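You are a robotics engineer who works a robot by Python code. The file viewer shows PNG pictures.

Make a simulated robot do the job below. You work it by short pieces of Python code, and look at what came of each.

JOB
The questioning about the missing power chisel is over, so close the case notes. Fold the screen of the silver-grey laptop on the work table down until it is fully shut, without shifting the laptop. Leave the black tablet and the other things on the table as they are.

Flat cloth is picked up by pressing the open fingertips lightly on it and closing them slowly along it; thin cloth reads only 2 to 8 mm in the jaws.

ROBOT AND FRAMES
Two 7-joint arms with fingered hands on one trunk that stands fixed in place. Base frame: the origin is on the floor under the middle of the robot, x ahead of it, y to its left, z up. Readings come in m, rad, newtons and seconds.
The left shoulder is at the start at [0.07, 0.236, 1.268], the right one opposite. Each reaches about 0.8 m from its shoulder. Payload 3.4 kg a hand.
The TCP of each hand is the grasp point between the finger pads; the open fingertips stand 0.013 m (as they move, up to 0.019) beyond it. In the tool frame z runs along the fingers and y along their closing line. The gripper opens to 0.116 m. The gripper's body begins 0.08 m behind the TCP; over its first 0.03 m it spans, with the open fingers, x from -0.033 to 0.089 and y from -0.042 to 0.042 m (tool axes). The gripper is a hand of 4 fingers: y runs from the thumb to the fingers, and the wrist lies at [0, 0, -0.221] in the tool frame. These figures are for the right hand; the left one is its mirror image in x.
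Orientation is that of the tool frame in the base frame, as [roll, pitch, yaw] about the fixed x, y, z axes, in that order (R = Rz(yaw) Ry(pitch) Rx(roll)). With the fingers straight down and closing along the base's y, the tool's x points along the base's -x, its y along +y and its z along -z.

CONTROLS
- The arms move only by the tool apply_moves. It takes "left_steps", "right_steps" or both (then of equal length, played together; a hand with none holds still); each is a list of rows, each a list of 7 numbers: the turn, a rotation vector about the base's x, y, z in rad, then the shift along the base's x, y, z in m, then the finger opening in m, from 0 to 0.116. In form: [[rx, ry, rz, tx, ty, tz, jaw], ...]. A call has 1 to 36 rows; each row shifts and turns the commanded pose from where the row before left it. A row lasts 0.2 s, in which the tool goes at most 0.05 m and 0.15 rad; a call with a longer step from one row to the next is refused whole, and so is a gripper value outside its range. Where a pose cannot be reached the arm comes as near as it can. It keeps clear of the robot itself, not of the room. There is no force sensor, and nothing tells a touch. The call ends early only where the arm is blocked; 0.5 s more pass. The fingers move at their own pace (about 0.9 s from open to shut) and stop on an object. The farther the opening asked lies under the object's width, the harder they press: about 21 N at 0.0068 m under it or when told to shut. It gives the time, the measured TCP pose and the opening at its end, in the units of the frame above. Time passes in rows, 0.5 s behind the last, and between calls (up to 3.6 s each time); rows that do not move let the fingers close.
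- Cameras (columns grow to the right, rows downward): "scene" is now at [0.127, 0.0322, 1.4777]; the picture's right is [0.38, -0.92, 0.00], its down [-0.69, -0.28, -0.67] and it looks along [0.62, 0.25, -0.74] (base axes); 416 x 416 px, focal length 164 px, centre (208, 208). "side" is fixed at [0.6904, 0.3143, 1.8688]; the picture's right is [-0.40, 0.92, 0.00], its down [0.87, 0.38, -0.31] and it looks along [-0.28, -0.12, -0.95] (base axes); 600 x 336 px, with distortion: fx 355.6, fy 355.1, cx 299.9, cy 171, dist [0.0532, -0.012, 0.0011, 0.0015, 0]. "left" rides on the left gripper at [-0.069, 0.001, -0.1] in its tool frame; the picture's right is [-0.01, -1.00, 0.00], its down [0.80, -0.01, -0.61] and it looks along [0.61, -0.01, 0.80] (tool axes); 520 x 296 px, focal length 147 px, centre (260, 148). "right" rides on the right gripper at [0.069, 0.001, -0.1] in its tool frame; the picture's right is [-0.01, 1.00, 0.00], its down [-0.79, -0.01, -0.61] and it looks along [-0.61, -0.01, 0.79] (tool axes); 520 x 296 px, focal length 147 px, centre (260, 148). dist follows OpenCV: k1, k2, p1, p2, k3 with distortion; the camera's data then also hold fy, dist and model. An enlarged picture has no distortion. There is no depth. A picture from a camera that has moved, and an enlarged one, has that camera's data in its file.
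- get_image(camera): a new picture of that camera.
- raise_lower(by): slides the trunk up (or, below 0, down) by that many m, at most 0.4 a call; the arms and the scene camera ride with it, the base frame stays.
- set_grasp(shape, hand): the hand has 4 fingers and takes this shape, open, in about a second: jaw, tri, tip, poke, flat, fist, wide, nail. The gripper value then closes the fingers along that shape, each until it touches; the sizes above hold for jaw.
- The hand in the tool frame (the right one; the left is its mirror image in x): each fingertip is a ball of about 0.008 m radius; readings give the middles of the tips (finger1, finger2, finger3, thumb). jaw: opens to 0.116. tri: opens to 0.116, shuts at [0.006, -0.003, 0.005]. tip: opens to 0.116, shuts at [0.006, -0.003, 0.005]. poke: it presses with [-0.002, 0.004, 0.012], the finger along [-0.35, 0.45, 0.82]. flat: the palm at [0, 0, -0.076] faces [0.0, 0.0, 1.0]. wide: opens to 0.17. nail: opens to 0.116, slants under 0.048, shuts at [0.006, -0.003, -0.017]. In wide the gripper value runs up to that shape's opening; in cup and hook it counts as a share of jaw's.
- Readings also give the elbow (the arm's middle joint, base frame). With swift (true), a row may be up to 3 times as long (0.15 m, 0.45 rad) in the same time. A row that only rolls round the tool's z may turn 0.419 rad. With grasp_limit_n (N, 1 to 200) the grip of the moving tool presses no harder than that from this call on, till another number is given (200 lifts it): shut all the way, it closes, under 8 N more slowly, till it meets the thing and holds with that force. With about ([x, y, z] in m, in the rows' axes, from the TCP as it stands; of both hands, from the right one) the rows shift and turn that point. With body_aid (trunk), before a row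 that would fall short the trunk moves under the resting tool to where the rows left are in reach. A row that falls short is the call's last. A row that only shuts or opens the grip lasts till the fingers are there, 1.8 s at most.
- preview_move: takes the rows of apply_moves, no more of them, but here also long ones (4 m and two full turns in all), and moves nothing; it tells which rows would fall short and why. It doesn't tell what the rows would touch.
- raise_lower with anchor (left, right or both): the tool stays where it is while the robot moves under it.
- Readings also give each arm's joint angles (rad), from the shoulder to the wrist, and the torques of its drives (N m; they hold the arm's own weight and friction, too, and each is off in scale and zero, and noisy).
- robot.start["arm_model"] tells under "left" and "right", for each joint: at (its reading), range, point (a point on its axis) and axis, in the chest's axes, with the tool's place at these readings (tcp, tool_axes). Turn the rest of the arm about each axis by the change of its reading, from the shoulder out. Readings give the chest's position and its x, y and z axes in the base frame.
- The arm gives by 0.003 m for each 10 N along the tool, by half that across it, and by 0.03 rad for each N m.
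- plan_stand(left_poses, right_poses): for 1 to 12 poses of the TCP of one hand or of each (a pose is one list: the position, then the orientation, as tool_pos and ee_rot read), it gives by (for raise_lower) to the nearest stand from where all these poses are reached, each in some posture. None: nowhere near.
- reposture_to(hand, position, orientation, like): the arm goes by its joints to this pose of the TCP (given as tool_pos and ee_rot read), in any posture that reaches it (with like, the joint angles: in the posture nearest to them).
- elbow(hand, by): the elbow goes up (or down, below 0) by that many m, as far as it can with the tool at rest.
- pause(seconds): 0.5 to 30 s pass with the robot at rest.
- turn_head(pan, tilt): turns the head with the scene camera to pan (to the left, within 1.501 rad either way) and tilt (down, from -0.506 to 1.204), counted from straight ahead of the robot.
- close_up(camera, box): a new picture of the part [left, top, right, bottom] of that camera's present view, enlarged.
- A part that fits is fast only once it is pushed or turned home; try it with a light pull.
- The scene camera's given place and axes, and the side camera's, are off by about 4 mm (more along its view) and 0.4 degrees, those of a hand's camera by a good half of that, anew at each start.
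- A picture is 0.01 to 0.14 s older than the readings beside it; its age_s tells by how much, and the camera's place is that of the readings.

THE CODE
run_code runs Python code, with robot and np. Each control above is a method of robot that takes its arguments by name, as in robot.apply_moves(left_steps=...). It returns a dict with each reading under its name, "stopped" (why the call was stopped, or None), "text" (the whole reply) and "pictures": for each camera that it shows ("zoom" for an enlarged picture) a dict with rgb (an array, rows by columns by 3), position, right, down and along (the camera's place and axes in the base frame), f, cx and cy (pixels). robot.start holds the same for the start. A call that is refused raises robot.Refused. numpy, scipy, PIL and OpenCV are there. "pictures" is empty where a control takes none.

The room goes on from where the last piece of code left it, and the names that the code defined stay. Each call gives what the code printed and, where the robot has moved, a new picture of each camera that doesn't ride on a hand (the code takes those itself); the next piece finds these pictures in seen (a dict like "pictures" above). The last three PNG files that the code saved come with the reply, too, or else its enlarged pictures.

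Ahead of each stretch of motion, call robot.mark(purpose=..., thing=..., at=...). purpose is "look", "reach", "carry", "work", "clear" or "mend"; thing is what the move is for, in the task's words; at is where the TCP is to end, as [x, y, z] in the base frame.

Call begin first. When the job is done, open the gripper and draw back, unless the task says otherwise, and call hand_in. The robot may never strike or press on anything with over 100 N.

Request:
begin()

```text
The code runs in /workdir/runs/start0.
clock: 0.0
left_tool_pos: [0.4373, 0.4017, 1.2094]
left_ee_rot: [-3.139, -0.002, -3.14]
left_finger_gap: 0.1158
left_shape: jaw
left_fingertips: [[-0.0187, 0.0667, 0.0052], [0.0191, 0.0663, 0.0051], [0.0189, -0.0665, 0.0042], [-0.0184, -0.0666, 0.0058]]
left_joint angles: [-0.208, 2.234, 0.257, 1.663, -0.927, 1.511, -1.34]
left_joint torques: [8.07, 7.22, 4.93, -2.91, -0.03, 0.03, 0.0]
left_elbow: [0.1334, 0.4473, 1.432]
right_tool_pos: [0.3481, -0.0205, 1.2913]
right_ee_rot: [-3.14, -0.003, 3.139]
right_finger_gap: 0.1158
right_shape: jaw
right_fingertips: [[0.0191, 0.0654, 0.0044], [-0.0189, 0.0661, 0.0046], [-0.0192, -0.0663, 0.0053], [0.0191, -0.0662, 0.0042]]
right_joint angles: [2.447, 0.361, -1.735, 1.693, -0.745, 1.642, 2.866]
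right_joint torques: [8.81, 0.85, 4.42, -2.8, 0.17, 0.02, -0.02]
right_elbow: [0.2468, -0.3063, 1.4687]
trunk travel left (down, up): [-0.775, 0.165]
chest position: [0.0027, 0.0007, 1.2689]
chest axes: [[1.0, 0.0, -0.0022], [0.0, 1.0, -0.0012], [0.0022, 0.0012, 1.0]]
head pan, tilt: [0.391, 0.836]
at 0 s; pictures: scene, side
```

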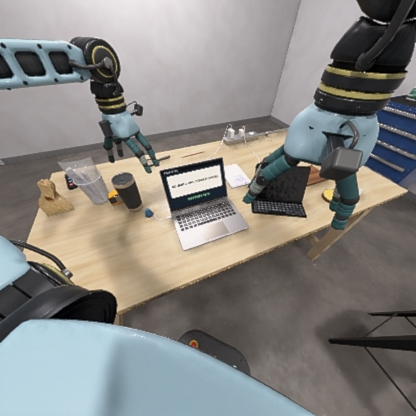

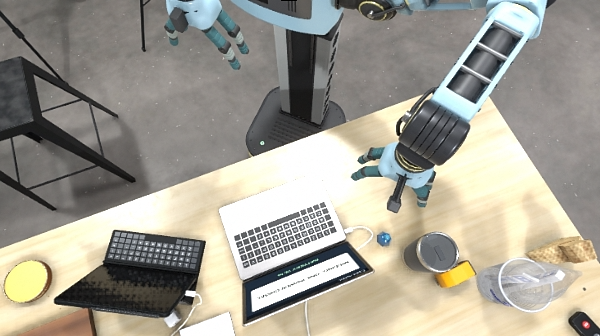

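```python
from PIL import Image
import json
print(robot.start.keys())
for k,v in robot.start['pictures'].items():
    print(k,{a:b for a,b in v.items() if a!='rgb'})
print(robot.start['arm_model'])
z1=robot.close_up(camera='scene',box=[150,145,270,265])
z2=robot.close_up(camera='side',box=[205,165,395,335])
for z in (z1,z2):
    p=z['pictures']['zoom']; print(p['rgb'].shape,{a:b for a,b in p.items() if a!='rgb'})
```

```text
dict_keys(['stopped', 'text', 'clock', 'left_tool_pos', 'left_ee_rot', 'left_finger_gap', 'left_shape', 'left_fingertips', 'left_joint angles', 'left_joint torques', 'left_elbow', 'right_tool_pos', 'right_ee_rot', 'right_finger_gap', 'right_shape', 'right_fingertips', 'right_joint angles', 'right_joint torques', 'right_elbow', 'trunk travel left (down, up)', 'chest position', 'chest axes', 'head pan, tilt', 'pictures', 'arm_model'])
scene {'position': array([0.127 , 0.0322, 1.4777]), 'right': array([ 3.812e-01, -9.245e-01,  3.000e-04]), 'down': array([-0.6869, -0.2834, -0.6692]), 'along': array([ 0.6187,  0.2549, -0.7431]), 'f': 163.8, 'cx': 208.0, 'cy': 208.0, 'age_s': 0.065}
right {'position': array([ 0.2786, -0.0185,  1.3912]), 'right': array([0.0092, 0.9999, 0.0013]), 'down': array([ 0.7959, -0.0081,  0.6054]), 'along': array([ 0.6053, -0.0045, -0.796 ]), 'f': 147.4, 'cx': 260.0, 'cy': 148.0, 'age_s': 0.081}
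left {'position': array([0.5061, 0.4017, 1.3089]), 'right': array([ 8.9e-03, -1.0e+00,  3.0e-04]), 'down': array([-0.7946, -0.0069,  0.6071]), 'along': array([-0.607 , -0.0056, -0.7947]), 'f': 147.4, 'cx': 260.0, 'cy': 148.0, 'age_s': 0.088}
side {'position': array([0.6904, 0.3143, 1.8688]), 'right': array([-0.3966,  0.918 ,  0.    ]), 'down': array([ 0.8728,  0.3771, -0.3098]), 'along': array([-0.2844, -0.1229, -0.9508]), 'f': 355.6, 'cx': 299.9, 'cy': 171.0, 'fy': 355.1, 'dist': array([ 0.0532, -0.012 ,  0.0011,  0.0015,  0.    ]), 'model': 'radial', 'age_s': 0.091}
{'left': {'at': [-0.20752, 2.23385, 0.25726, 1.66312, -0.92712, 1.51093, -1.33954], 'range': [[-1.15192, 2.96706], [-0.40143, 2.56563], [-2.56563, 2.56563], [0.03491, 2.51327], [-2.86234, 2.86234], [-2.00713, 2.00713], [-3.00197, 3.00197]], 'point': [[0.0672, 0.1677, 0.0004], [0.0672, 0.2346, 0.0005], [0.0775, 0.2992, 0.05], [0.1299, 0.4455, 0.1655], [0.2305, 0.4453, 0.1772], [0.431, 0.3982, 0.1655], [0.4312, 0.3982, 0.1105]], 'axis': [[0.0, -1.0, -0.0012], [0.979, 0.0002, -0.204], [-0.1255, -0.7874, -0.6035], [0.0936, 0.5962, -0.7973], [-0.9719, 0.2286, 0.0569], [0.2291, 0.9734, 0.0021], [-0.0034, -0.0013, 1.0]], 'slides': [False, False, False, False, False, False, False], 'tcp': [0.4318, 0.3985, -0.0559], 'tool_axes': [[-1.0, -0.0001, -0.0034], [-0.0001, 1.0, 0.0013], [0.0034, 0.0013, -1.0]]}, 'right': {'at': [2.44678, 0.36059, -1.73521, 1.69332, -0.74508, 1.64323, 2.86566], 'range': [[-1.15192, 2.96706], [-0.40143, 2.56563], [-2.56563, 2.56563], [0.03491, 2.51327], [-2.86234, 2.86234], [-2.00713, 2.00713], [-3.00197, 3.00197]], 'point': [[0.0672, -0.1707, 0.0], [0.0672, -0.2376, 0.0], [0.1162, -0.2666, 0.059], [0.2406, -0.3079, 0.2015], [0.2853, -0.2215, 0.2299], [0.3416, -0.0236, 0.2454], [0.3417, -0.0235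, 0.1904]], 'axis': [[0.0, -1.0, -0.0012], [0.7696, 0.0008, -0.6385], [0.5975, -0.3537, 0.7197], [-0.7223, 0.1524, 0.6746], [0.2726, 0.9592, 0.0752], [-0.9619, 0.2735, -0.002], [0.0027, 0.0022, -1.0]], 'slides': [False, False, False, False, False, False, False], 'tcp': [0.3422, -0.0231, 0.024], 'tool_axes': [[-1.0, 0.0012, -0.0027], [0.0012, 1.0, 0.0022], [0.0027, 0.0022, -1.0]]}}
(416, 416, 3) {'position': array([0.127 , 0.0322, 1.4777]), 'right': array([ 3.812e-01, -9.245e-01,  3.000e-04]), 'down': array([-0.6869, -0.2834, -0.6692]), 'along': array([ 0.6187,  0.2549, -0.7431]), 'f': 567.9, 'cx': 201.1, 'cy': 218.4, 'age_s': 0.065}
(332, 600, 3) {'position': array([0.6904, 0.3143, 1.8688]), 'right': array([-0.3966,  0.918 ,  0.    ]), 'down': array([ 0.8728,  0.3771, -0.3098]), 'along': array([-0.2844, -0.1229, -0.9508]), 'f': 701.0, 'cx': 299.9, 'cy': 11.8, 'age_s': 0.091}
at 0 s; pictures: 002_zoom.png, 003_zoom.png
```

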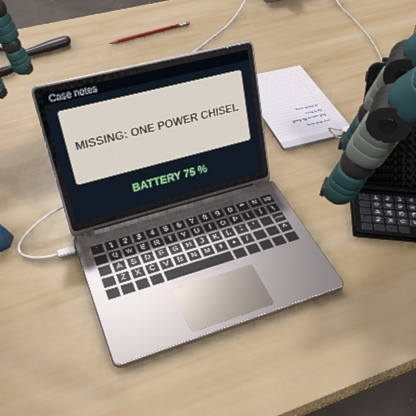

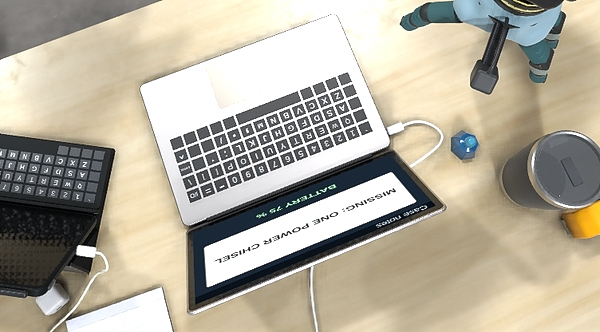

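```python
import cv2
from PIL import ImageDraw
Z1=z1['pictures']['zoom'];Z2=z2['pictures']['zoom']
def show(p,name,s=2,box=None,grid=50,pts=None):
    a=p['rgb']; 
    if box is None: box=[0,0,a.shape[1],a.shape[0]]
    im=Image.fromarray(a.astype(np.uint8)).crop(box); im=im.resize((int(im.width*s),int(im.height*s)),Image.LANCZOS)
    d=ImageDraw.Draw(im)
    if grid:
        for x in range((box[0]//grid+1)*grid,box[2],grid):
            d.line([((x-box[0])*s,0),((x-box[0])*s,8)],fill=(255,0,0)); d.text(((x-box[0])*s+2,8),str(x),fill=(255,0,0))
        for y in range((box[1]//grid+1)*grid,box[3],grid):
            d.line([(0,(y-box[1])*s),(8,(y-box[1])*s)],fill=(255,0,0)); d.text((10,(y-box[1])*s),str(y),fill=(255,0,0))
    if pts is not None:
        for q in pts:
            x,y=(q[0]-box[0])*s,(q[1]-box[1])*s
            d.ellipse([x-2,y-2,x+2,y+2],outline=(255,0,255))
    im.save(name)
show(Z1,'a.png',s=2.5);show(Z2,'b.png',s=3,box=[120,0,470,332])
```

```text
at 0 s; pictures: a.png, b.png
```

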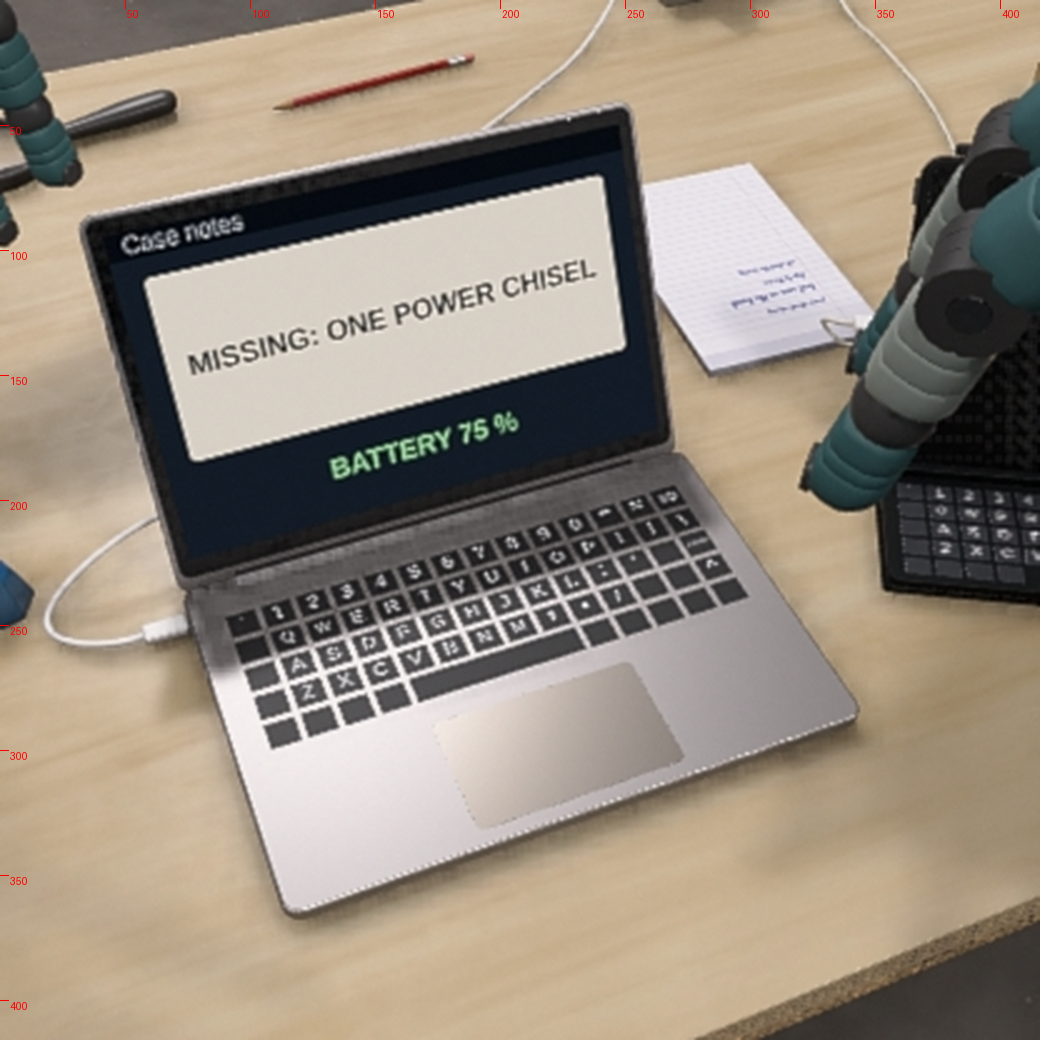

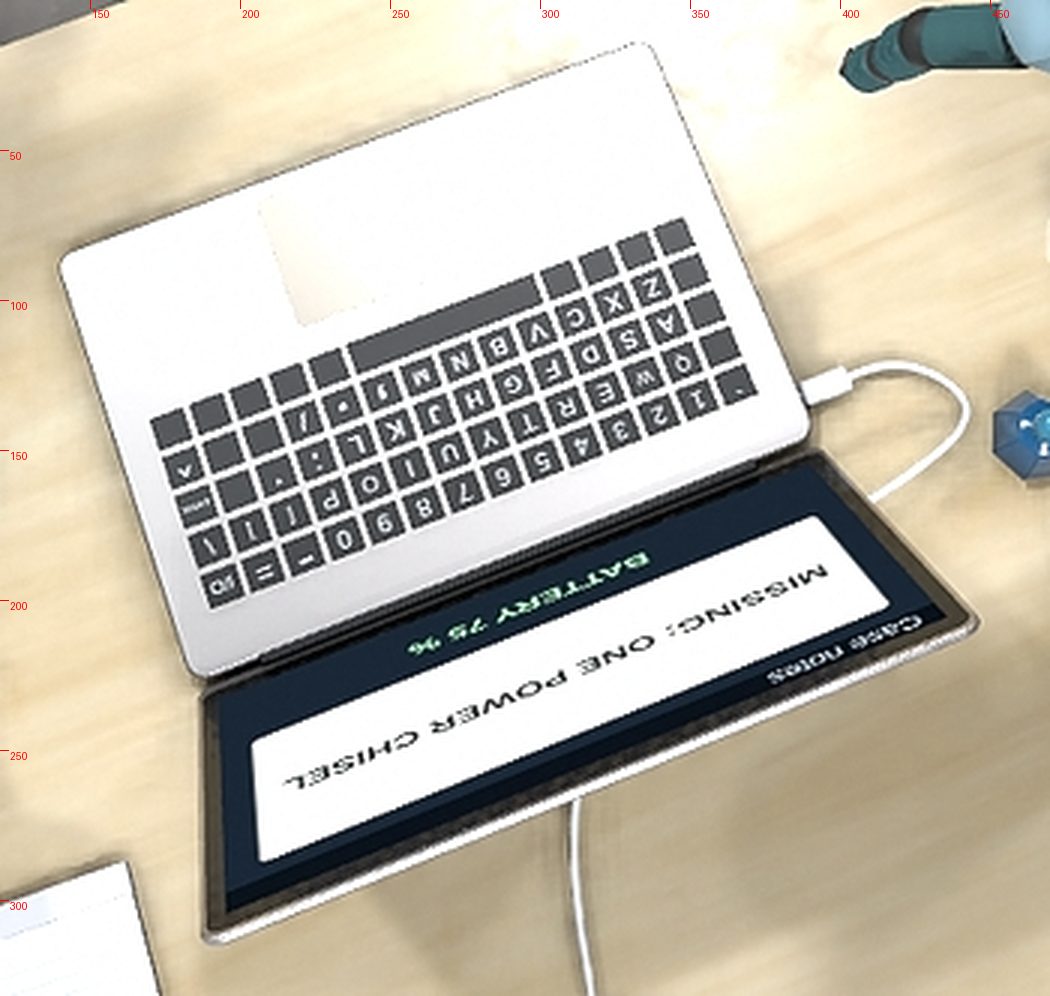

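```python
np.set_printoptions(precision=4,suppress=True)
def ray(p,u,v):
    d=p['along']+p['right']*(u-p['cx'])/p['f']+p['down']*(v-p['cy'])/p['f']
    return p['position'],d/np.linalg.norm(d)
def tri(rs):
    A=np.zeros((3,3));b=np.zeros(3)
    for o,d in rs:
        M=np.eye(3)-np.outer(d,d);A+=M;b+=M@o
    x=np.linalg.solve(A,b)
    return x,[np.linalg.norm((np.eye(3)-np.outer(d,d))@(x-o)) for o,d in rs]
def proj(p,X):
    X=np.atleast_2d(X)-p['position']; z=X@p['along']
    return np.c_[p['cx']+p['f']*(X@p['right'])/z,p['cy']+p['f']*(X@p['down'])/z]
pts={'bFL':((287,916),(648,35)),'bFR':((864,715),(55,256)),'lTL':((78,217),(985,628)),'lTR':((630,100),(202,948)),
'lBL':((180,585),(822,447)),'lBR':((675,443),(198,690)),
'kFL':((273,749),(683,216)),'kFR':((749,595),(149,419)),'kBL':((226,619),(759,393)),'kBR':((674,485),(209,609)),
'wTL':((143,279),(893,606)),'wTR':((604,174),(260,864)),'wBL':((192,464),(818,513)),'wBR':((627,349),(250,740))}
P={}
for k,(a,b) in pts.items():
    x,e=tri([ray(Z1,a[0]/2.5,a[1]/2.5),ray(Z2,b[0]/3+120,b[1]/3)])
    P[k]=x;print(k,x,np.round(e,4))
for a,b in [('bFL','bFR'),('lTL','lTR'),('lBL','lBR'),('kFL','kFR'),('kBL','kBR'),('wTL','wTR'),('wBL','wBR'),('lTL','lBL'),('lTR','lBR'),('wTL','wBL'),('wTR','wBR'),('bFL','lBL'),('bFR','lBR')]:
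    d=P[a]-P[b];print(a,b,d,np.linalg.norm(d),np.degrees(np.arctan2(d[1],d[0])),np.degrees(np.arcsin(d[2]/np.linalg.norm(d))))
for c in ('left','right'):
    show(robot.start['pictures'][c],c+'.png',s=2)
```

```text
bFL [0.3741 0.2378 0.8861] [0.002 0.002]
bFR [0.5879 0.0201 0.8809] [0.0021 0.0021]
lTL [0.5951 0.4527 1.0631] [0.0005 0.0005]
lTR [0.8077 0.2358 1.0605] [0.001 0.001]
lBL [0.5274 0.3875 0.8843] [0.0012 0.0012]
lBR [0.7385 0.1703 0.8844] [0.0015 0.0015]
kFL [0.4516 0.2876 0.8856] [0.0017 0.0017]
kFR [0.6395 0.0964 0.8847] [0.0016 0.0016]
kBL [0.5158 0.3517 0.8848] [0.0013 0.0013]
kBR [0.7049 0.1598 0.884 ] [0.0019 0.0019]
wTL [0.5976 0.4231 1.0319] [0.0008 0.0008]
wTR [0.778  0.2393 1.0303] [0.0004 0.0004]
wBL [0.5642 0.3914 0.9424] [0.0008 0.0008]
wBR [0.745  0.2073 0.9406] [0.0013 0.0013]
bFL bFR [-0.2138  0.2177  0.0052] 0.30518781564701264 134.48742332672052 0.9741499894524042
lTL lTR [-0.2126  0.2169  0.0026] 0.30373862967058024 134.43235740139053 0.49815304025107604
lBL lBR [-0.2111  0.2171 -0.0001] 0.30279469811344634 134.192295415298 -0.017355571314691134
kFL kFR [-0.1879  0.1913  0.0009] 0.2681258655018963 134.4951115006282 0.19297171959344317
kBL kBR [-0.1892  0.1919  0.0007] 0.2694610067439072 134.58582901904956 0.15280267337719133
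wTL wTR [-0.1804  0.1838  0.0016] 0.25752915190624115 134.46664089385655 0.35803825723598404
wBL wBR [-0.1809  0.1841  0.0018] 0.258093688519706 134.49105669719248 0.3943995154725803
lTL lBL [0.0677 0.0652 0.1789] 0.2020578242850263 43.91600048203511 62.27314801440604
lTR lBR [0.0693 0.0654 0.1761] 0.2002497550469574 43.360622140617835 61.58481109778832
wTL wBL [0.0334 0.0317 0.0896] 0.10072057853004879 43.52054020611467 62.78917802751482
wTR wBR [0.0329 0.032  0.0897] 0.10081656985758969 44.220891682282094 62.891205315626095
bFL lBL [-0.1533 -0.1497  0.0018] 0.21427311909292218 -135.68016834483194 0.4776254922309551
bFR lBR [-0.1505 -0.1503 -0.0035] 0.21274078438665586 -135.04757638039396 -0.9410863219868709
at 0 s; pictures: left.png, right.png
```

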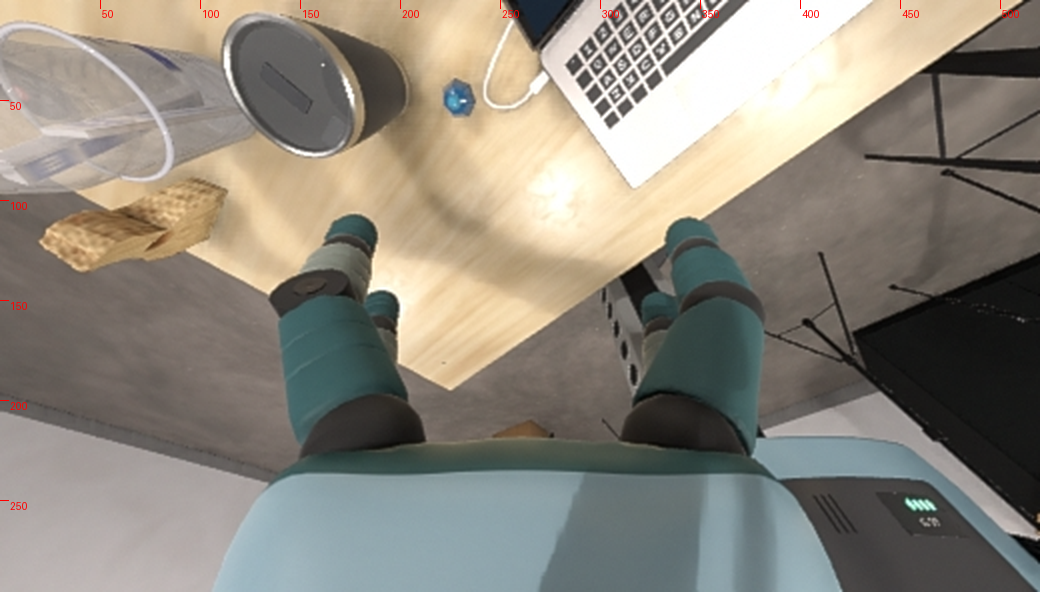

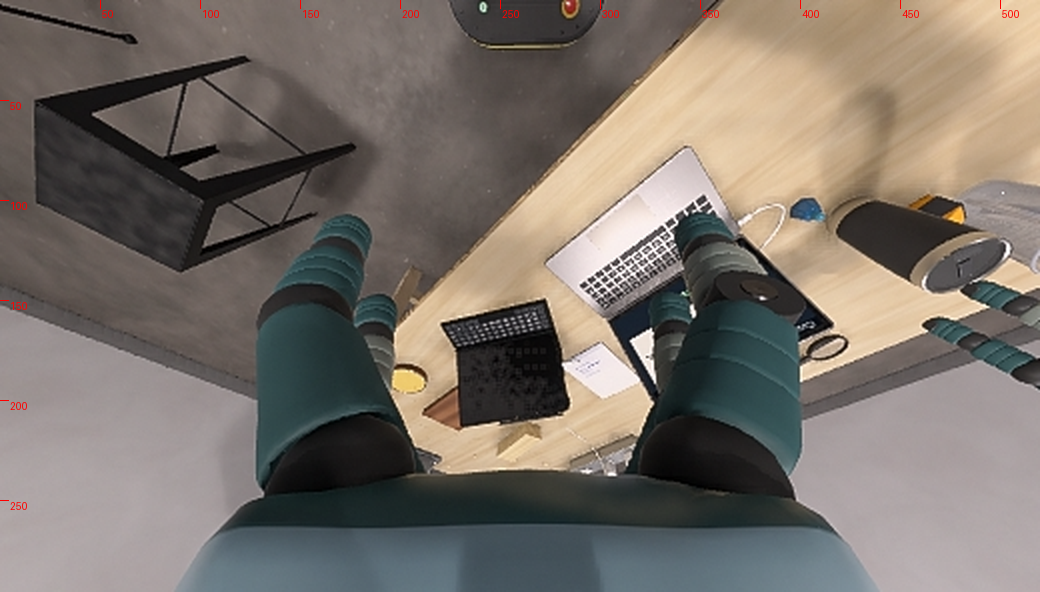

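```python
from scipy.spatial.transform import Rotation as Rot
ez=np.array([0,0,1.]); ang=np.radians(44.45)
b=np.array([np.cos(ang),np.sin(ang),0]); a=np.cross(ez,b)
H=(P['lBL']+P['lBR'])/2
def lf(X): 
    d=np.asarray(X)-H; return np.array([d@b,d@a,d[2]])
for k in P: print(k,lf(P[k]))
def Rtool(al,be):
    al,be=np.radians([al,be])
    x=-(np.cos(al)*b+np.sin(al)*ez); z=np.cos(be)*(np.sin(al)*b-np.cos(al)*ez)-np.sin(be)*a
    return np.c_[x,np.cross(z,x),z]
st=robot.start
p0=np.array(st['left_tool_pos']);R0=Rot.from_euler('xyz',st['left_ee_rot']).as_matrix()
def row(pa,Ra,pb,Rb,j): return list(Rot.from_matrix(Rb@Ra.T).as_rotvec())+list(pb-pa)+[j]
E=(P['lTL']+P['lTR'])/2
for s,al,be in [(0,20,15),(0.03,15,15),(0.05,15,0),(0.05,15,15),(0.05,20,0),(0.05,20,10),(0.07,15,10),(0.05,25,0)]:
    R=Rtool(al,be)
    p=E+s*a-R[:,0]*(0.019+0.01+0.012)+R[:,2]*0.018
    w=p-0.221*R[:,2]
    up=p-R[:,2]*0.05
    r=robot.preview_move(left_steps=[row(p0,R0,up,R,0),row(up,R,p,R,0)])
    print(s,al,be,p,np.linalg.norm(w-[0.07,0.236,1.268]).round(3),r['text'])
```

```text
bFL [-0.2136  0.1519  0.0017]
bFR [-0.2134 -0.1533 -0.0034]
lTL [0.0947 0.1505 0.1788]
lTR [ 0.0946 -0.1532  0.1762]
lBL [ 0.0007  0.1514 -0.    ]
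lBR [-0.0007 -0.1514  0.    ]
kFL [-0.1233  0.1332  0.0012]
kFR [-0.1231 -0.1349  0.0003]
kBL [-0.0327  0.134   0.0004]
kBR [-0.032  -0.1355 -0.0003]
wTL [0.0757 0.1277 0.1476]
wTR [ 0.0758 -0.1299  0.146 ]
wBL [0.0297 0.1284 0.0581]
wBR [ 0.0299 -0.1297  0.0563]
0 20 15 [0.7364 0.372  1.0595] 0.588 left hand would fall short: row 1, 2 (row 1: joint 1, 2 at its end (1 is at the shoulder); short by 0.032 m and 0.087 rad; no clear posture reaches the last pose from here; it does with the tool turned by [0.314, -0.401, 0.122] rad about the base axes; with body_aid the robot looks for a place from which the rows are in reach)
left fingertips at the last pose, as now bent (base frame): [[0.709, 0.433, 1.047], [0.684, 0.408, 1.034], [0.765, 0.308, 1.065], [0.79, 0.333, 1.078]]
0.03 15 15 [0.7152 0.3932 1.0556] 0.588 left hand would fall short: row 1, 2 (row 1: joint 1, 2 at its end (1 is at the shoulder); short by 0.025 m and 0.07 rad; no clear posture reaches the last pose from here; it does with the tool turned by [-0.017, -0.262, 0.0] rad about the base axes; with body_aid the robot looks for a place from which the rows are in reach)
left fingertips at the last pose, as now bent (base frame): [[0.687, 0.453, 1.041], [0.661, 0.427, 1.031], [0.744, 0.33, 1.063], [0.77, 0.356, 1.073]]
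0.05 15 0 [0.698  0.4109 1.055 ] 0.602 left hand would fall short: row 1, 2 (row 1: joint 1, 2 at its end (1 is at the shoulder); short by 0.054 m and 0.157 rad; no clear posture reaches the last pose from here; it does with the tool turned by [0.367, -0.367, 0.0] rad about the base axes; with body_aid the robot looks for a place from which the rows are in reach)
left fingertips at the last pose, as now bent (base frame): [[0.664, 0.47, 1.056], [0.638, 0.445, 1.046], [0.73, 0.35, 1.046], [0.757, 0.376, 1.056]]
0.05 15 15 [0.7011 0.4075 1.0556] 0.578 left hand would fall short: row 1, 2 (row 1: joint 1, 2 at its end (1 is at the shoulder); short by 0.007 m and 0.017 rad; another posture of the arm reaches the last pose; with body_aid the robot looks for a place from which the rows are in reach)
left fingertips at the last pose, as now bent (base frame): [[0.673, 0.467, 1.041], [0.647, 0.442, 1.031], [0.73, 0.344, 1.063], [0.756, 0.37, 1.073]]
0.05 20 0 [0.6983 0.4112 1.0589] 0.587 left hand would fall short: row 1, 2 (row 1: joint 1, 2 at its end (1 is at the shoulder); short by 0.036 m and 0.105 rad; no clear posture reaches the last pose from here; it does with the tool turned by [0.0, -0.262, -0.07] rad about the base axes; with body_aid the robot looks for a place from which the rows are in reach)
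left fingertips at the last pose, as now bent (base frame): [[0.664, 0.47, 1.062], [0.639, 0.445, 1.049], [0.731, 0.351, 1.048], [0.757, 0.376, 1.062]]
0.05 20 10 [0.7004 0.4089 1.0592] 0.57 left hand would fall short: row 2 (row 2: joint 1, 2 at its end (1 is at the shoulder); short by 0.05 m and 0.0 rad; another posture of the arm reaches the last pose; with body_aid the robot looks for a place from which the rows are in reach)
left fingertips at the last pose, as now bent (base frame): [[0.671, 0.47, 1.051], [0.645, 0.445, 1.038], [0.731, 0.346, 1.059], [0.756, 0.371, 1.073]]
0.07 15 10 [0.6861 0.4229 1.0553] 0.576 left hand would fall short: row 1, 2 (row 1: joint 1, 2 at its end (1 is at the shoulder); short by 0.006 m and 0.017 rad; another posture of the arm reaches the last pose; with body_aid the robot looks for a place from which the rows are in reach)
left fingertips at the last pose, as now bent (base frame): [[0.656, 0.483, 1.046], [0.63, 0.457, 1.036], [0.716, 0.36, 1.057], [0.743, 0.386, 1.067]]
0.05 25 0 [0.6984 0.4113 1.0628] 0.572 left hand would fall short: row 1, 2 (row 1: joint 1, 2 at its end (1 is at the shoulder); short by 0.021 m and 0.07 rad; another posture of the arm reaches the last pose; with body_aid the robot looks for a place from which the rows are in reach)
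left fingertips at the last pose, as now bent (base frame): [[0.664, 0.47, 1.067], [0.64, 0.446, 1.051], [0.732, 0.352, 1.051], [0.757, 0.376, 1.067]]
at 0 s; pictures: scene, side
```

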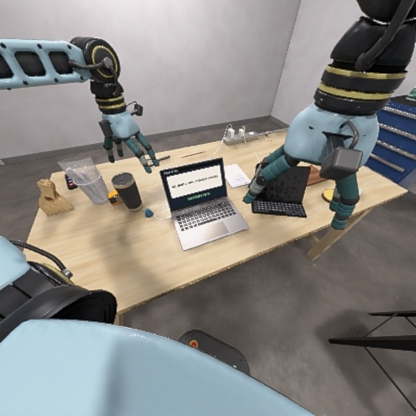

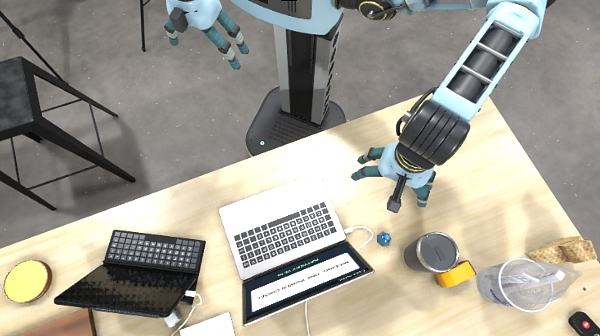

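```python
from scipy.optimize import least_squares
M=st['arm_model']['left']; q0=np.array(M['at']); rng=np.array(M['range'])
CP=np.array(st['chest position']); CA=np.array(st['chest axes']).T
def fk(q,dz=0,full=False):
    R=np.eye(3);t=np.zeros(3);pts=[]
    for i in range(7):
        ax=np.array(M['axis'][i]);pt=np.array(M['point'][i])
        pts.append(CP+[0,0,dz]+CA@(R@pt+t))
        Ri=Rot.from_rotvec(ax/np.linalg.norm(ax)*(q[i]-q0[i])).as_matrix()
        t=R@(pt-Ri@pt)+t;R=R@Ri
    p=CP+[0,0,dz]+CA@(R@np.array(M['tcp'])+t); Rt=CA@R@np.array(M['tool_axes']).T
    return (p,Rt,pts) if full else (p,Rt)
print(fk(q0)[0],p0)
def ik(p,R,qi,dz=0,m=0.03):
    def f(q):
        pp,RR=fk(q,dz); return np.r_[pp-p,0.2*Rot.from_matrix(RR@R.T).as_rotvec(),0.0005*(q-qi)]
    r=least_squares(f,np.clip(qi,rng[:,0]+m+1e-4,rng[:,1]-m-1e-4),bounds=(rng[:,0]+m,rng[:,1]-m))
    return r.x,np.linalg.norm(r.fun[:6])
for s in (0.04,0.06):
  for al in (15,20,25,30,35):
    for be in (0,10,20,30):
        R=Rtool(al,be)
        p=E+s*a-R[:,0]*(0.019+0.01+0.010)+R[:,2]*0.018
        q,e=ik(p,R,q0); q2,e2=ik(p,R,q0,dz=-0.08)
        print(s,al,be,round(e,3),q.round(2),'| low',round(e2,3),q2[:4].round(2))
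```

```text
[0.4344 0.3991 1.2116] [0.4373 0.4017 1.2094]
0.04 15 0 0.055 [-1.12  2.54  0.6   1.02 -1.11  0.9  -0.59] | low 0.046 [-1.12  2.54  0.83  0.88]
0.04 15 10 0.039 [-1.12  2.54  0.54  0.99 -0.9   0.79 -0.73] | low 0.03 [-1.12  2.54  0.78  0.83]
0.04 15 20 0.027 [-1.12  2.54  0.46  0.96 -0.62  0.69 -0.94] | low 0.016 [-1.12  2.54  0.69  0.78]
0.04 15 30 0.019 [-1.12  2.54  0.35  0.95 -0.22  0.61 -1.24] | low 0.006 [-1.12  2.54  0.56  0.74]
0.04 20 0 0.047 [-1.12  2.54  0.62  1.05 -1.22  0.88 -0.51] | low 0.038 [-1.12  2.54  0.85  0.91]
0.04 20 10 0.031 [-1.12  2.54  0.56  1.01 -1.02  0.76 -0.65] | low 0.021 [-1.12  2.54  0.8   0.85]
0.04 20 20 0.018 [-1.12  2.54  0.48  0.98 -0.73  0.65 -0.87] | low 0.007 [-1.12  2.54  0.72  0.8 ]
0.04 20 30 0.01 [-1.12  2.54  0.37  0.96 -0.29  0.56 -1.22] | low 0.0 [-1.09  2.51  0.58  0.81]
0.04 25 0 0.04 [-1.12  2.54  0.64  1.08 -1.33  0.87 -0.42] | low 0.03 [-1.12  2.54  0.87  0.94]
0.04 25 10 0.023 [-1.12  2.54  0.58  1.04 -1.16  0.74 -0.55] | low 0.012 [-1.12  2.54  0.82  0.89]
0.04 25 20 0.01 [-1.12  2.54  0.5   1.01 -0.87  0.61 -0.78] | low 0.0 [-1.09  2.54  0.69  0.86]
0.04 25 30 0.001 [-1.12  2.54  0.39  0.99 -0.39  0.5  -1.19] | low 0.0 [-1.01  2.49  0.53  0.96]
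0.04 30 0 0.034 [-1.12  2.54  0.65  1.12 -1.46  0.86 -0.32] | low 0.023 [-1.12  2.54  0.88  0.98]
0.04 30 10 0.016 [-1.12  2.54  0.6   1.08 -1.31  0.72 -0.44] | low 0.004 [-1.12  2.54  0.84  0.93]
0.04 30 20 0.002 [-1.12  2.54  0.52  1.05 -1.04  0.57 -0.66] | low 0.0 [-1.    2.53  0.57  1.  ]
0.04 30 30 0.0 [-1.1   2.47  0.47  1.09 -0.72  0.41 -0.98] | low 0.0 [-0.95  2.48  0.47  1.08]
0.04 35 0 0.028 [-1.12  2.54  0.66  1.16 -1.59  0.86 -0.21] | low 0.016 [-1.12  2.54  0.89  1.03]
0.04 35 10 0.01 [-1.12  2.54  0.61  1.13 -1.48  0.71 -0.3 ] | low 0.0 [-1.09  2.54  0.79  1.01]
0.04 35 20 0.0 [-1.08  2.54  0.48  1.14 -1.24  0.49 -0.46] | low 0.0 [-0.93  2.54  0.49  1.12]
0.04 35 30 0.0 [-1.03  2.52  0.34  1.19 -0.78  0.26 -0.87] | low 0.0 [-0.88  2.49  0.39  1.19]
0.06 15 0 0.044 [-1.12  2.54  0.58  0.99 -1.07  0.93 -0.63] | low 0.036 [-1.12  2.54  0.81  0.84]
0.06 15 10 0.03 [-1.12  2.54  0.51  0.96 -0.85  0.82 -0.78] | low 0.02 [-1.12  2.54  0.75  0.79]
0.06 15 20 0.018 [-1.12  2.54  0.42  0.93 -0.54  0.73 -1.01] | low 0.008 [-1.12  2.54  0.65  0.73]
0.06 15 30 0.011 [-1.12  2.54  0.3   0.91 -0.12  0.66 -1.32] | low 0.0 [-1.12  2.5   0.58  0.73]
0.06 20 0 0.036 [-1.12  2.54  0.6   1.02 -1.18  0.91 -0.55] | low 0.027 [-1.12  2.54  0.83  0.87]
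0.06 20 10 0.021 [-1.12  2.54  0.53  0.98 -0.97  0.79 -0.7 ] | low 0.011 [-1.12  2.54  0.78  0.81]
0.06 20 20 0.009 [-1.12  2.54  0.44  0.95 -0.65  0.68 -0.95] | low 0.0 [-1.09  2.54  0.63  0.79]
0.06 20 30 0.001 [-1.12  2.54  0.32  0.93 -0.18  0.6  -1.32] | low 0.0 [-1.04  2.45  0.55  0.89]
0.06 25 0 0.029 [-1.12  2.54  0.61  1.06 -1.3   0.89 -0.46] | low 0.019 [-1.12  2.54  0.85  0.91]
0.06 25 10 0.013 [-1.12  2.54  0.55  1.02 -1.1   0.76 -0.61] | low 0.002 [-1.12  2.54  0.8   0.85]
0.06 25 20 0.0 [-1.12  2.53  0.46  0.98 -0.78  0.63 -0.86] | low 0.0 [-0.99  2.53  0.51  0.95]
0.06 25 30 0.0 [-1.11  2.43  0.49  1.04 -0.59  0.51 -1.11] | low 0.0 [-0.96  2.43  0.5   1.03]
0.06 30 0 0.022 [-1.12  2.54  0.63  1.09 -1.43  0.88 -0.35] | low 0.012 [-1.12  2.54  0.87  0.95]
0.06 30 10 0.005 [-1.12  2.54  0.57  1.06 -1.26  0.74 -0.49] | low 0.0 [-1.04  2.54  0.69  0.97]
0.06 30 20 0.0 [-1.05  2.54  0.39  1.1  -0.93  0.51 -0.71] | low 0.0 [-0.91  2.53  0.42  1.08]
0.06 30 30 0.0 [-1.06  2.42  0.44  1.15 -0.74  0.39 -0.99] | low 0.0 [-0.9   2.42  0.44  1.14]
0.06 35 0 0.017 [-1.12  2.54  0.64  1.14 -1.57  0.88 -0.24] | low 0.005 [-1.12  2.54  0.88  1.  ]
0.06 35 10 0.0 [-1.11  2.54  0.56  1.12 -1.42  0.71 -0.34] | low 0.0 [-0.97  2.54  0.59  1.09]
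0.06 35 20 0.0 [-1.01  2.54  0.35  1.21 -1.17  0.43 -0.49] | low 0.0 [-0.85  2.54  0.36  1.19]
0.06 35 30 0.0 [-0.99  2.47  0.31  1.24 -0.8   0.25 -0.89] | low 0.0 [-0.83  2.43  0.36  1.25]
at 0 s; pictures: none, as the robot has not moved
```

```python
Hh=H-0.006*b-0.004*ez; L=0.2075; TB=0.009; S=0.055; D=0.024
def uv(th):
    t=np.radians(th); return -np.cos(t)*b+np.sin(t)*ez, np.sin(t)*b+np.cos(t)*ez
def sm(x): x=np.clip(x,0,1); return x*x*(3-2*x)
def tilt(th):
    k=sm((117-th)/(117-40)); return 27+(12-27)*k, 22*(1-k)
def pose(th,gap=0.,lift=0.):
    al,be=tilt(th); R=Rtool(al,be); u,n=uv(th); t=np.radians(al)
    f=np.sin(t)*b-np.cos(t)*ez; m=np.cos(t)*b+np.sin(t)*ez
    phi=th-(90-al)
    if phi>=0: C=Hh+L*u+TB*n+(0.0095+gap)*m+(D-lift)*f
    else:
        rho=0.008+0.0015*np.exp(phi/5)+0.008*np.sin(np.radians(be))*abs(f@n)
        C=Hh+(L-D+0.008*np.radians(phi))*u+(TB+rho+gap)*n
    return C+S*a-R@np.array([0.019,0,0.005]),R
ppre,Rpre=pose(117,gap=0.010)
pup,_=pose(117,gap=0.016,lift=0.085)
print(ppre,pup)
N=13; path=[]
rv=Rot.from_matrix(Rpre@R0.T).as_rotvec()
c1=p0+(pup-p0)*0.5+[0,0,0.005]; c2=pup+(pup-ppre)*0.15
for i in range(1,N+1):
    x=i/N; t=0.5*sm(x)+0.5*(1-(1-x)**1.6)
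    p=(1-t)**3*p0+3*(1-t)**2*t*c1+3*(1-t)*t*t*c2+t**3*ppre
    R=Rot.from_rotvec(rv*(0.5*sm(x/0.8)+0.5*min(1,x/0.8))).as_matrix()@R0
    path.append((p,R,0.0))
def rows_of(path,pa,Ra):
    out=[]
    for p,R,j in path: out.append(row(pa,Ra,p,R,j)); pa,Ra=p,R
    return out
rows=rows_of(path,p0,R0)
q=q0.copy()
for (p,R,j),r in zip(path,rows):
    q,e=ik(p,R,q,m=0.0)
    tip=p+R@np.array([0.019,-0.008,0.005])
    print(p,'tip',lf(tip),round(np.linalg.norm(r[3:6]),3),round(np.linalg.norm(r[:3]),3),round(e,4),q.round(2))
arc=[(*pose(th),0.0) for th in np.linspace(117,0,19)]
for (p,R,j) in arc:
    q,e=ik(p,R,q,m=0.0); print(p,round(e,4),q.round(2))
print(robot.preview_move(left_steps=rows_of(path+arc,p0,R0))['text'])
```

```text
[0.6925 0.4171 1.0613] [0.6688 0.3938 1.1398]
[0.461  0.4008 1.2033] tip [-0.0567  0.214   0.3134] 0.025 0.055 0.0 [-0.31  2.26  0.29  1.58 -0.91  1.45 -1.33]
[0.4886 0.3998 1.196 ] tip [-0.0379  0.1927  0.3054] 0.029 0.075 0.0 [-0.39  2.29  0.32  1.52 -0.89  1.38 -1.3 ]
[0.5186 0.3988 1.1875] tip [-0.0173  0.1693  0.2961] 0.031 0.09 0.0 [-0.48  2.32  0.35  1.45 -0.87  1.29 -1.26]
[0.5495 0.398  1.1776] tip [0.0042 0.1451 0.2854] 0.032 0.101 0.0 [-0.57  2.35  0.38  1.38 -0.86  1.2  -1.21]
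[0.5797 0.3977 1.1662] tip [0.0258 0.1217 0.2733] 0.032 0.107 0.0 [-0.65  2.38  0.4   1.32 -0.84  1.09 -1.15]
[0.6077 0.3981 1.1532] tip [0.0466 0.1003 0.2597] 0.031 0.108 0.0 [-0.72  2.41  0.41  1.27 -0.84  0.99 -1.09]
[0.6324 0.3996 1.1386] tip [0.0658 0.0821 0.2446] 0.029 0.104 0.0 [-0.8   2.43  0.42  1.23 -0.83  0.88 -1.02]
[0.6528 0.402  1.1227] tip [0.0827 0.0677 0.2285] 0.026 0.095 0.0 [-0.86  2.45  0.41  1.2  -0.83  0.77 -0.94]
[0.6686 0.4053 1.1062] tip [0.097  0.0575 0.2118] 0.023 0.082 0.0 [-0.92  2.47  0.41  1.17 -0.83  0.67 -0.88]
[0.6798 0.4091 1.0902] tip [0.1083 0.0512 0.1958] 0.02 0.064 0.0 [-0.97  2.49  0.4   1.15 -0.83  0.59 -0.82]
[0.6871 0.4128 1.0761] tip [0.1163 0.0484 0.1817] 0.016 0.019 0.0 [-1.03  2.49  0.41  1.1  -0.82  0.56 -0.83]
[0.6911 0.4157 1.0658] tip [0.1212 0.0477 0.1714] 0.011 0.0 0.0 [-1.07  2.5   0.43  1.06 -0.81  0.55 -0.85]
[0.6925 0.4171 1.0613] tip [0.1231 0.0476 0.1669] 0.005 0.0 0.0 [-1.09  2.5   0.44  1.05 -0.81  0.55 -0.86]
[0.6862 0.4108 1.0568] 0.0 [-1.06  2.5   0.4   1.11 -0.83  0.51 -0.82]
[0.6711 0.396  1.067 ] 0.0 [-0.95  2.52  0.32  1.24 -0.86  0.49 -0.72]
[0.6553 0.3803 1.0745] 0.0 [-0.87  2.56  0.26  1.35 -0.88  0.48 -0.63]
[0.6389 0.3641 1.0792] 0.0 [-0.81  2.57  0.25  1.44 -0.96  0.52 -0.51]
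[0.6222 0.3474 1.0811] 0.0 [-0.77  2.57  0.28  1.51 -1.04  0.59 -0.39]
[0.6054 0.3306 1.0802] 0.0 [-0.76  2.57  0.32  1.56 -1.1   0.66 -0.3 ]
[0.5887 0.3138 1.0766] 0.0 [-0.75  2.57  0.37  1.61 -1.14  0.74 -0.22]
[0.5723 0.2975 1.0704] 0.0 [-0.77  2.57  0.42  1.64 -1.18  0.82 -0.15]
[0.5581 0.2833 1.0627] 0.0 [-0.8   2.57  0.48  1.66 -1.2   0.89 -0.1 ]
[0.5451 0.2702 1.0532] 0.0 [-0.83  2.57  0.53  1.68 -1.22  0.94 -0.05]
[0.5329 0.2581 1.0418] 0.0 [-0.87  2.57  0.57  1.7  -1.25  0.98  0.  ]
[0.5217 0.2469 1.0288] 0.0 [-0.91  2.57  0.6   1.73 -1.29  1.    0.06]
[0.5115 0.2368 1.0144] 0.0 [-0.95  2.57  0.63  1.76 -1.33  0.99  0.13]
[0.5025 0.228  0.9987] 0.0 [-0.99  2.57  0.65  1.79 -1.39  0.98  0.2 ]
[0.4949 0.2205 0.9817] 0.0 [-1.04  2.57  0.67  1.81 -1.46  0.97  0.26]
[0.4887 0.2145 0.9637] 0.0 [-1.1   2.57  0.69  1.82 -1.52  0.97  0.32]
[0.484  0.2099 0.945 ] 0.0017 [-1.15  2.57  0.7   1.83 -1.58  0.95  0.36]
[0.4809 0.2069 0.9257] 0.011 [-1.15  2.57  0.65  1.85 -1.62  0.87  0.4 ]
[0.4794 0.2054 0.9062] 0.0212 [-1.15  2.57  0.6   1.87 -1.66  0.8   0.44]
left hand would fall short: row 31, 32 (row 31: joint 1, 2 at its end (1 is at the shoulder); short by 0.021 m and 0.0 rad; another posture of the arm reaches the last pose; with body_aid the robot looks for a place from which the rows are in reach)
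left fingertips at the last pose, as now bent (base frame): [[0.446, 0.264, 0.906], [0.419, 0.238, 0.898], [0.512, 0.144, 0.898], [0.538, 0.17, 0.906]]
at 0 s; pictures: scene, side
```

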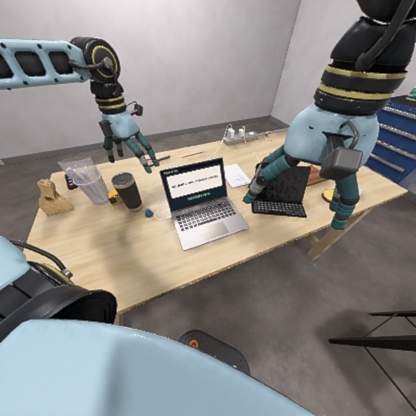

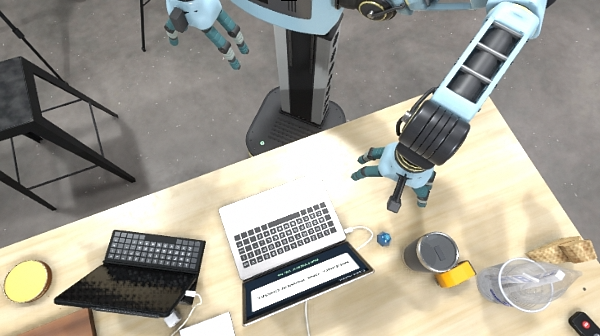

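```python
AL1,BE1=12,0
def tilt(th):
    k=sm((117-th)/(117-40)); return 27+(AL1-27)*k, 22+(BE1-22)*k
for AL1,BE1 in [(15,15),(10,22),(15,22),(20,22),(27,22),(15,30)]:
    q=ik(ppre,Rpre,q0,m=0)[0]
    arc=[(*pose(th),0.0) for th in np.linspace(117,0,19)]
    p,R=pose(0,gap=-0.008); arc.append((p,R,0.))
    for (p,R,j) in arc: q,e=ik(p,R,q,m=0.0)
    print(AL1,BE1,round(e,4),q.round(2),robot.preview_move(left_steps=rows_of(path+arc,p0,R0))['text'].split('\n')[0])
```

```text
15 15 0.0 [-1.15  2.57  0.49  1.97 -2.11  0.61  0.83] every row is in reach
10 22 0.0 [-1.14  2.46  0.44  1.98 -2.21  0.43  0.84] every row is in reach
15 22 0.0 [-1.15  2.48  0.46  2.03 -2.39  0.55  0.99] every row is in reach
20 22 0.0 [-1.15  2.53  0.44  2.07 -2.53  0.64  1.15] every row is in reach
27 22 0.0073 [-1.15  2.57  0.43  2.12 -2.64  0.77  1.24] left hand would fall short: row 33 (row 33: joint 1, 2 at its end (1 is at the shoulder); short by 0.01 m and 0.0 rad; another posture of the arm reaches the last pose; with body_aid the robot looks for a place from which the rows are in reach)
15 30 0.0 [-1.15  2.4   0.4   2.06 -2.78  0.48  1.27] every row is in reach
at 0 s; pictures: scene, side
```

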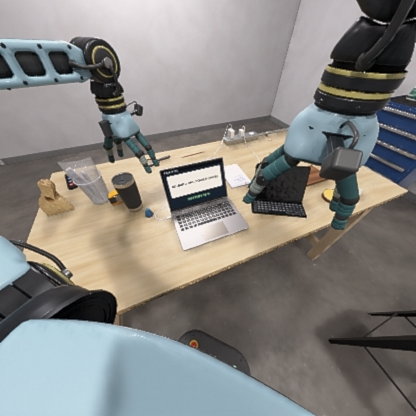

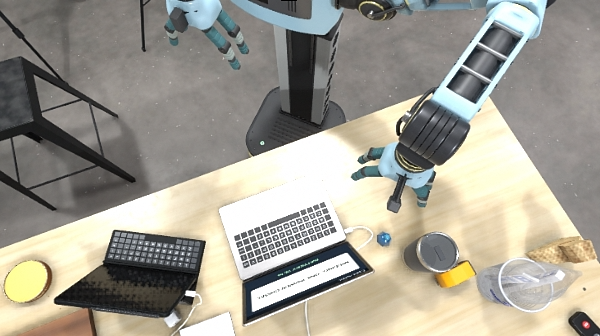

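```python
AL1,BE1=10,19
arc=[(*pose(th),0.0) for th in np.linspace(117,0,19)]+[(*pose(0,gap=-0.008),0.)]
pv=robot.preview_move(left_steps=rows_of(path+arc,p0,R0))['text'];print(pv)
assert pv.startswith('every row')
robot.mark(purpose='reach',thing='screen of the silver-grey laptop',at=[float(x) for x in ppre])
r=robot.apply_moves(left_steps=rows_of(path,p0,R0))
print(r['text']); print(ppre,Rot.from_matrix(Rpre).as_euler('xyz'))
cur=(ppre,Rpre)
Lc=robot.get_image(camera='left')['pictures']['left']; show(Lc,'left.png',s=2)
A1=robot.close_up(camera='scene',box=[150,145,270,265])['pictures']['zoom']; show(A1,'a.png',s=2)
A2=robot.close_up(camera='side',box=[205,165,395,335])['pictures']['zoom']; show(A2,'b.png',s=2)
```

```text
every row is in reach
left fingertips at the last pose, as now bent (base frame): [[0.451, 0.265, 0.879], [0.424, 0.239, 0.872], [0.507, 0.145, 0.914], [0.533, 0.171, 0.92]]
clock: 4.3
left_tool_pos: [0.6903, 0.4149, 1.0631]
left_ee_rot: [-2.76, 0.471, -2.368]
left_finger_gap: 0.0002
left_shape: jaw
left_fingertips: [[-0.0187, 0.0109, 0.0047], [0.0195, 0.0088, 0.0048], [0.0192, -0.0086, 0.0046], [-0.0196, -0.0045, 0.0048]]
left_joint angles: [-1.065, 2.477, 0.45, 1.096, -0.88, 0.552, -0.805]
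left_joint torques: [13.69, 3.28, 3.64, -3.85, -0.07, -0.41, -0.02]
left_elbow: [0.2777, 0.3954, 1.3533]
right_tool_pos: [0.3479, -0.0203, 1.2914]
right_ee_rot: [-3.138, -0.005, 3.139]
right_finger_gap: 0.1158
right_shape: jaw
right_fingertips: [[0.0191, 0.0654, 0.0044], [-0.0189, 0.0661, 0.0046], [-0.0192, -0.0663, 0.0053], [0.0191, -0.0662, 0.0042]]
right_joint angles: [2.447, 0.36, -1.735, 1.696, -0.744, 1.642, 2.869]
right_joint torques: [8.68, 0.64, 4.38, -2.93, 0.17, 0.03, -0.02]
right_elbow: [0.2457, -0.3089, 1.4718]
left joints allow a turn about the tool's z of: [2.269, -3.84]
trunk travel left (down, up): [-0.775, 0.165]
chest position: [0.0028, 0.0019, 1.2684]
chest axes: [[1.0, 0.0, -0.0029], [0.0, 1.0, -0.0011], [0.0029, 0.0011, 1.0]]
head pan, tilt: [0.391, 0.836]
[0.6925 0.4171 1.0613] [-2.7576  0.4712 -2.3658]
at 4 s; pictures: scene, side, left.png, a.png, b.png
```

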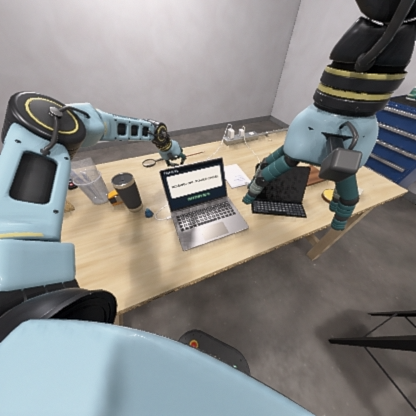

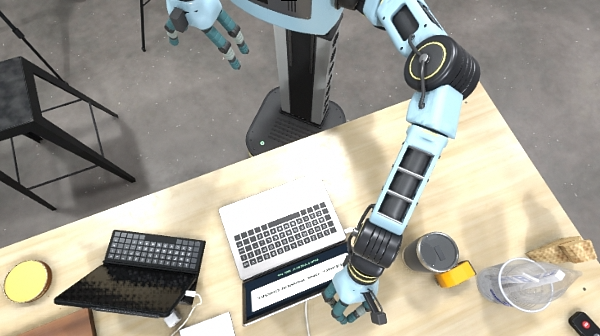

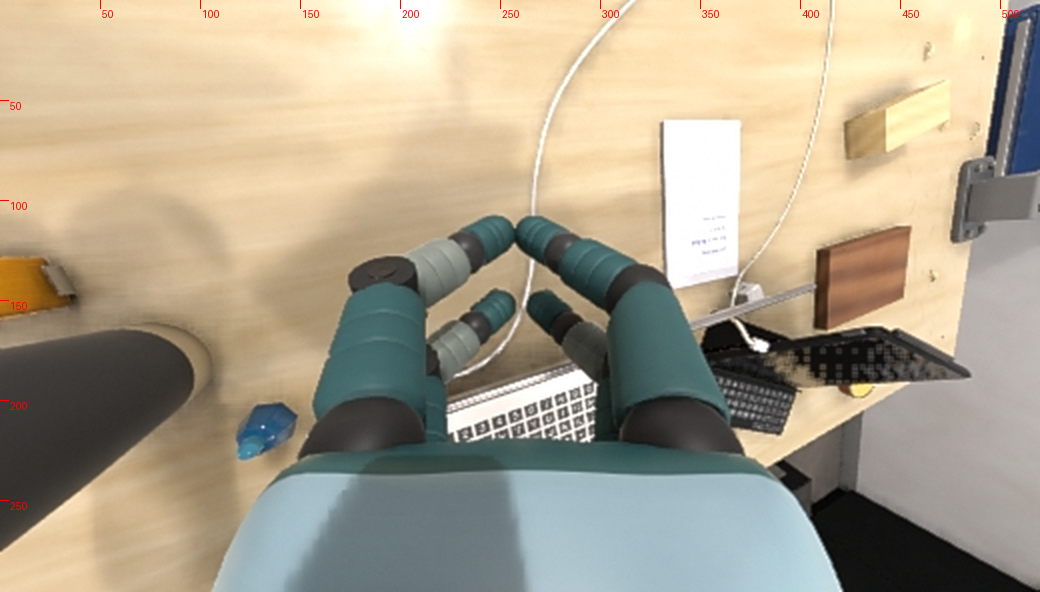

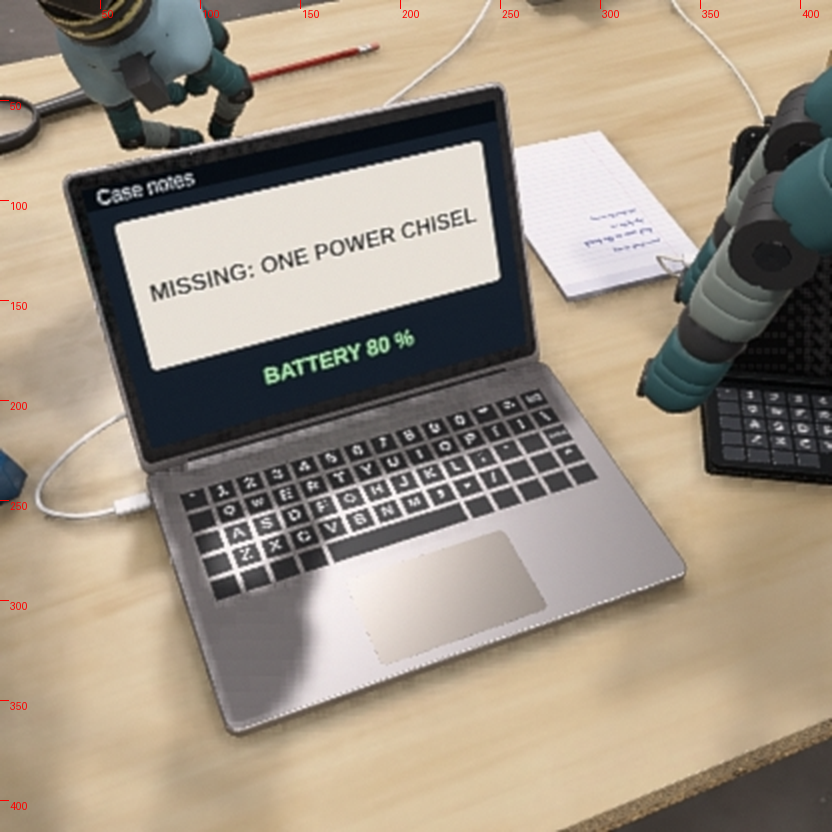

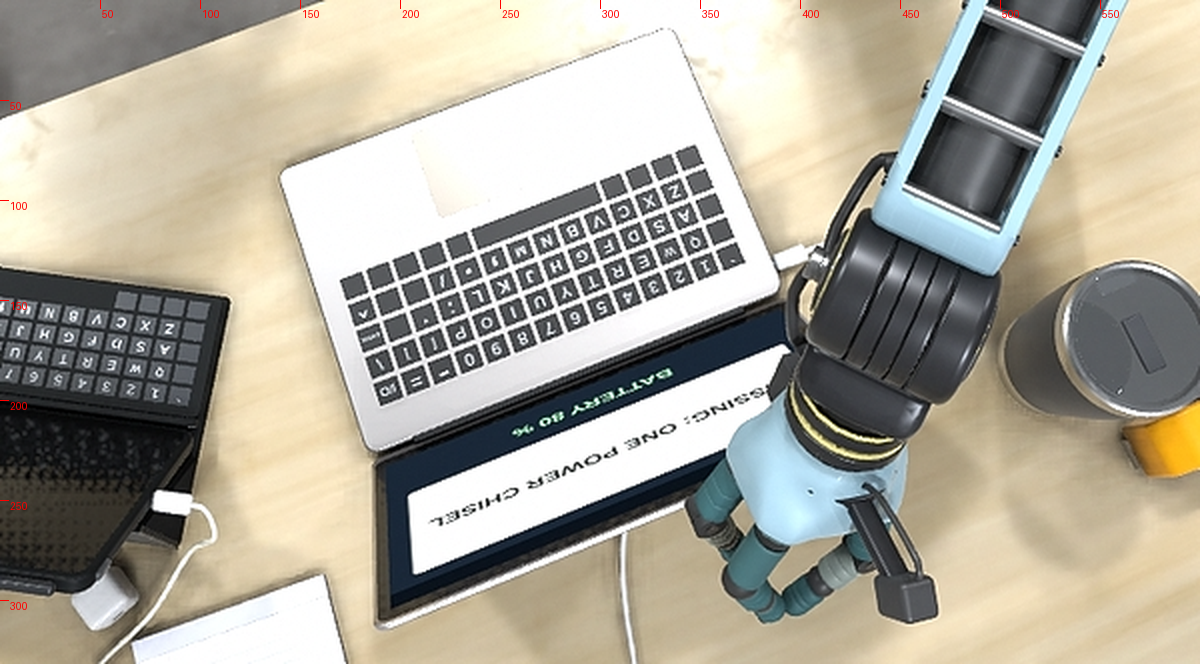

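```python
def lidpts(th,n_off=TB,k=12):
    u,n=uv(th); return np.array([Hh+L*u+n_off*n+s*a for s in np.linspace(-0.152,0.152,k)])
pp=np.vstack([proj(Lc,lidpts(117,k=30)),proj(Lc,lidpts(117,0.004,k=30))])
show(Lc,'left.png',s=4,box=[200,90,430,240],pts=pp)
print(proj(Lc,P['lTR']))
x,e=tri([ray(Z1,630/2.5,100/2.5),ray(Z2,202/3+120,948/3),ray(Lc,815/2,288/2)]);print(lf(x),e)
for t in r['left_fingertips']:
    Rm=Rot.from_euler('xyz',r['left_ee_rot']).as_matrix(); X=np.array(r['left_tool_pos'])+Rm@np.array(t); print(lf(X),proj(A1,X)*2,proj(A2,X)*2)
```

```text
[[412.1094 140.1063]]
[ 0.0925 -0.1521  0.1751] [np.float64(0.002122322581404122), np.float64(0.002794463070411266), np.float64(0.00407076892883747)]
[0.1567 0.0652 0.1798] [[171.7113  95.0729]] [[801.4033 590.7336]]
[0.1223 0.0633 0.163 ] [[191.2029 142.889 ]] [[769.0888 527.2705]]
[0.1196 0.0472 0.1691] [[214.6189 132.0374]] [[741.3273 533.7883]]
[0.1549 0.0509 0.1852] [[192.0254  84.8389]] [[776.6127 598.5889]]
at 4 s; pictures: left.png
```

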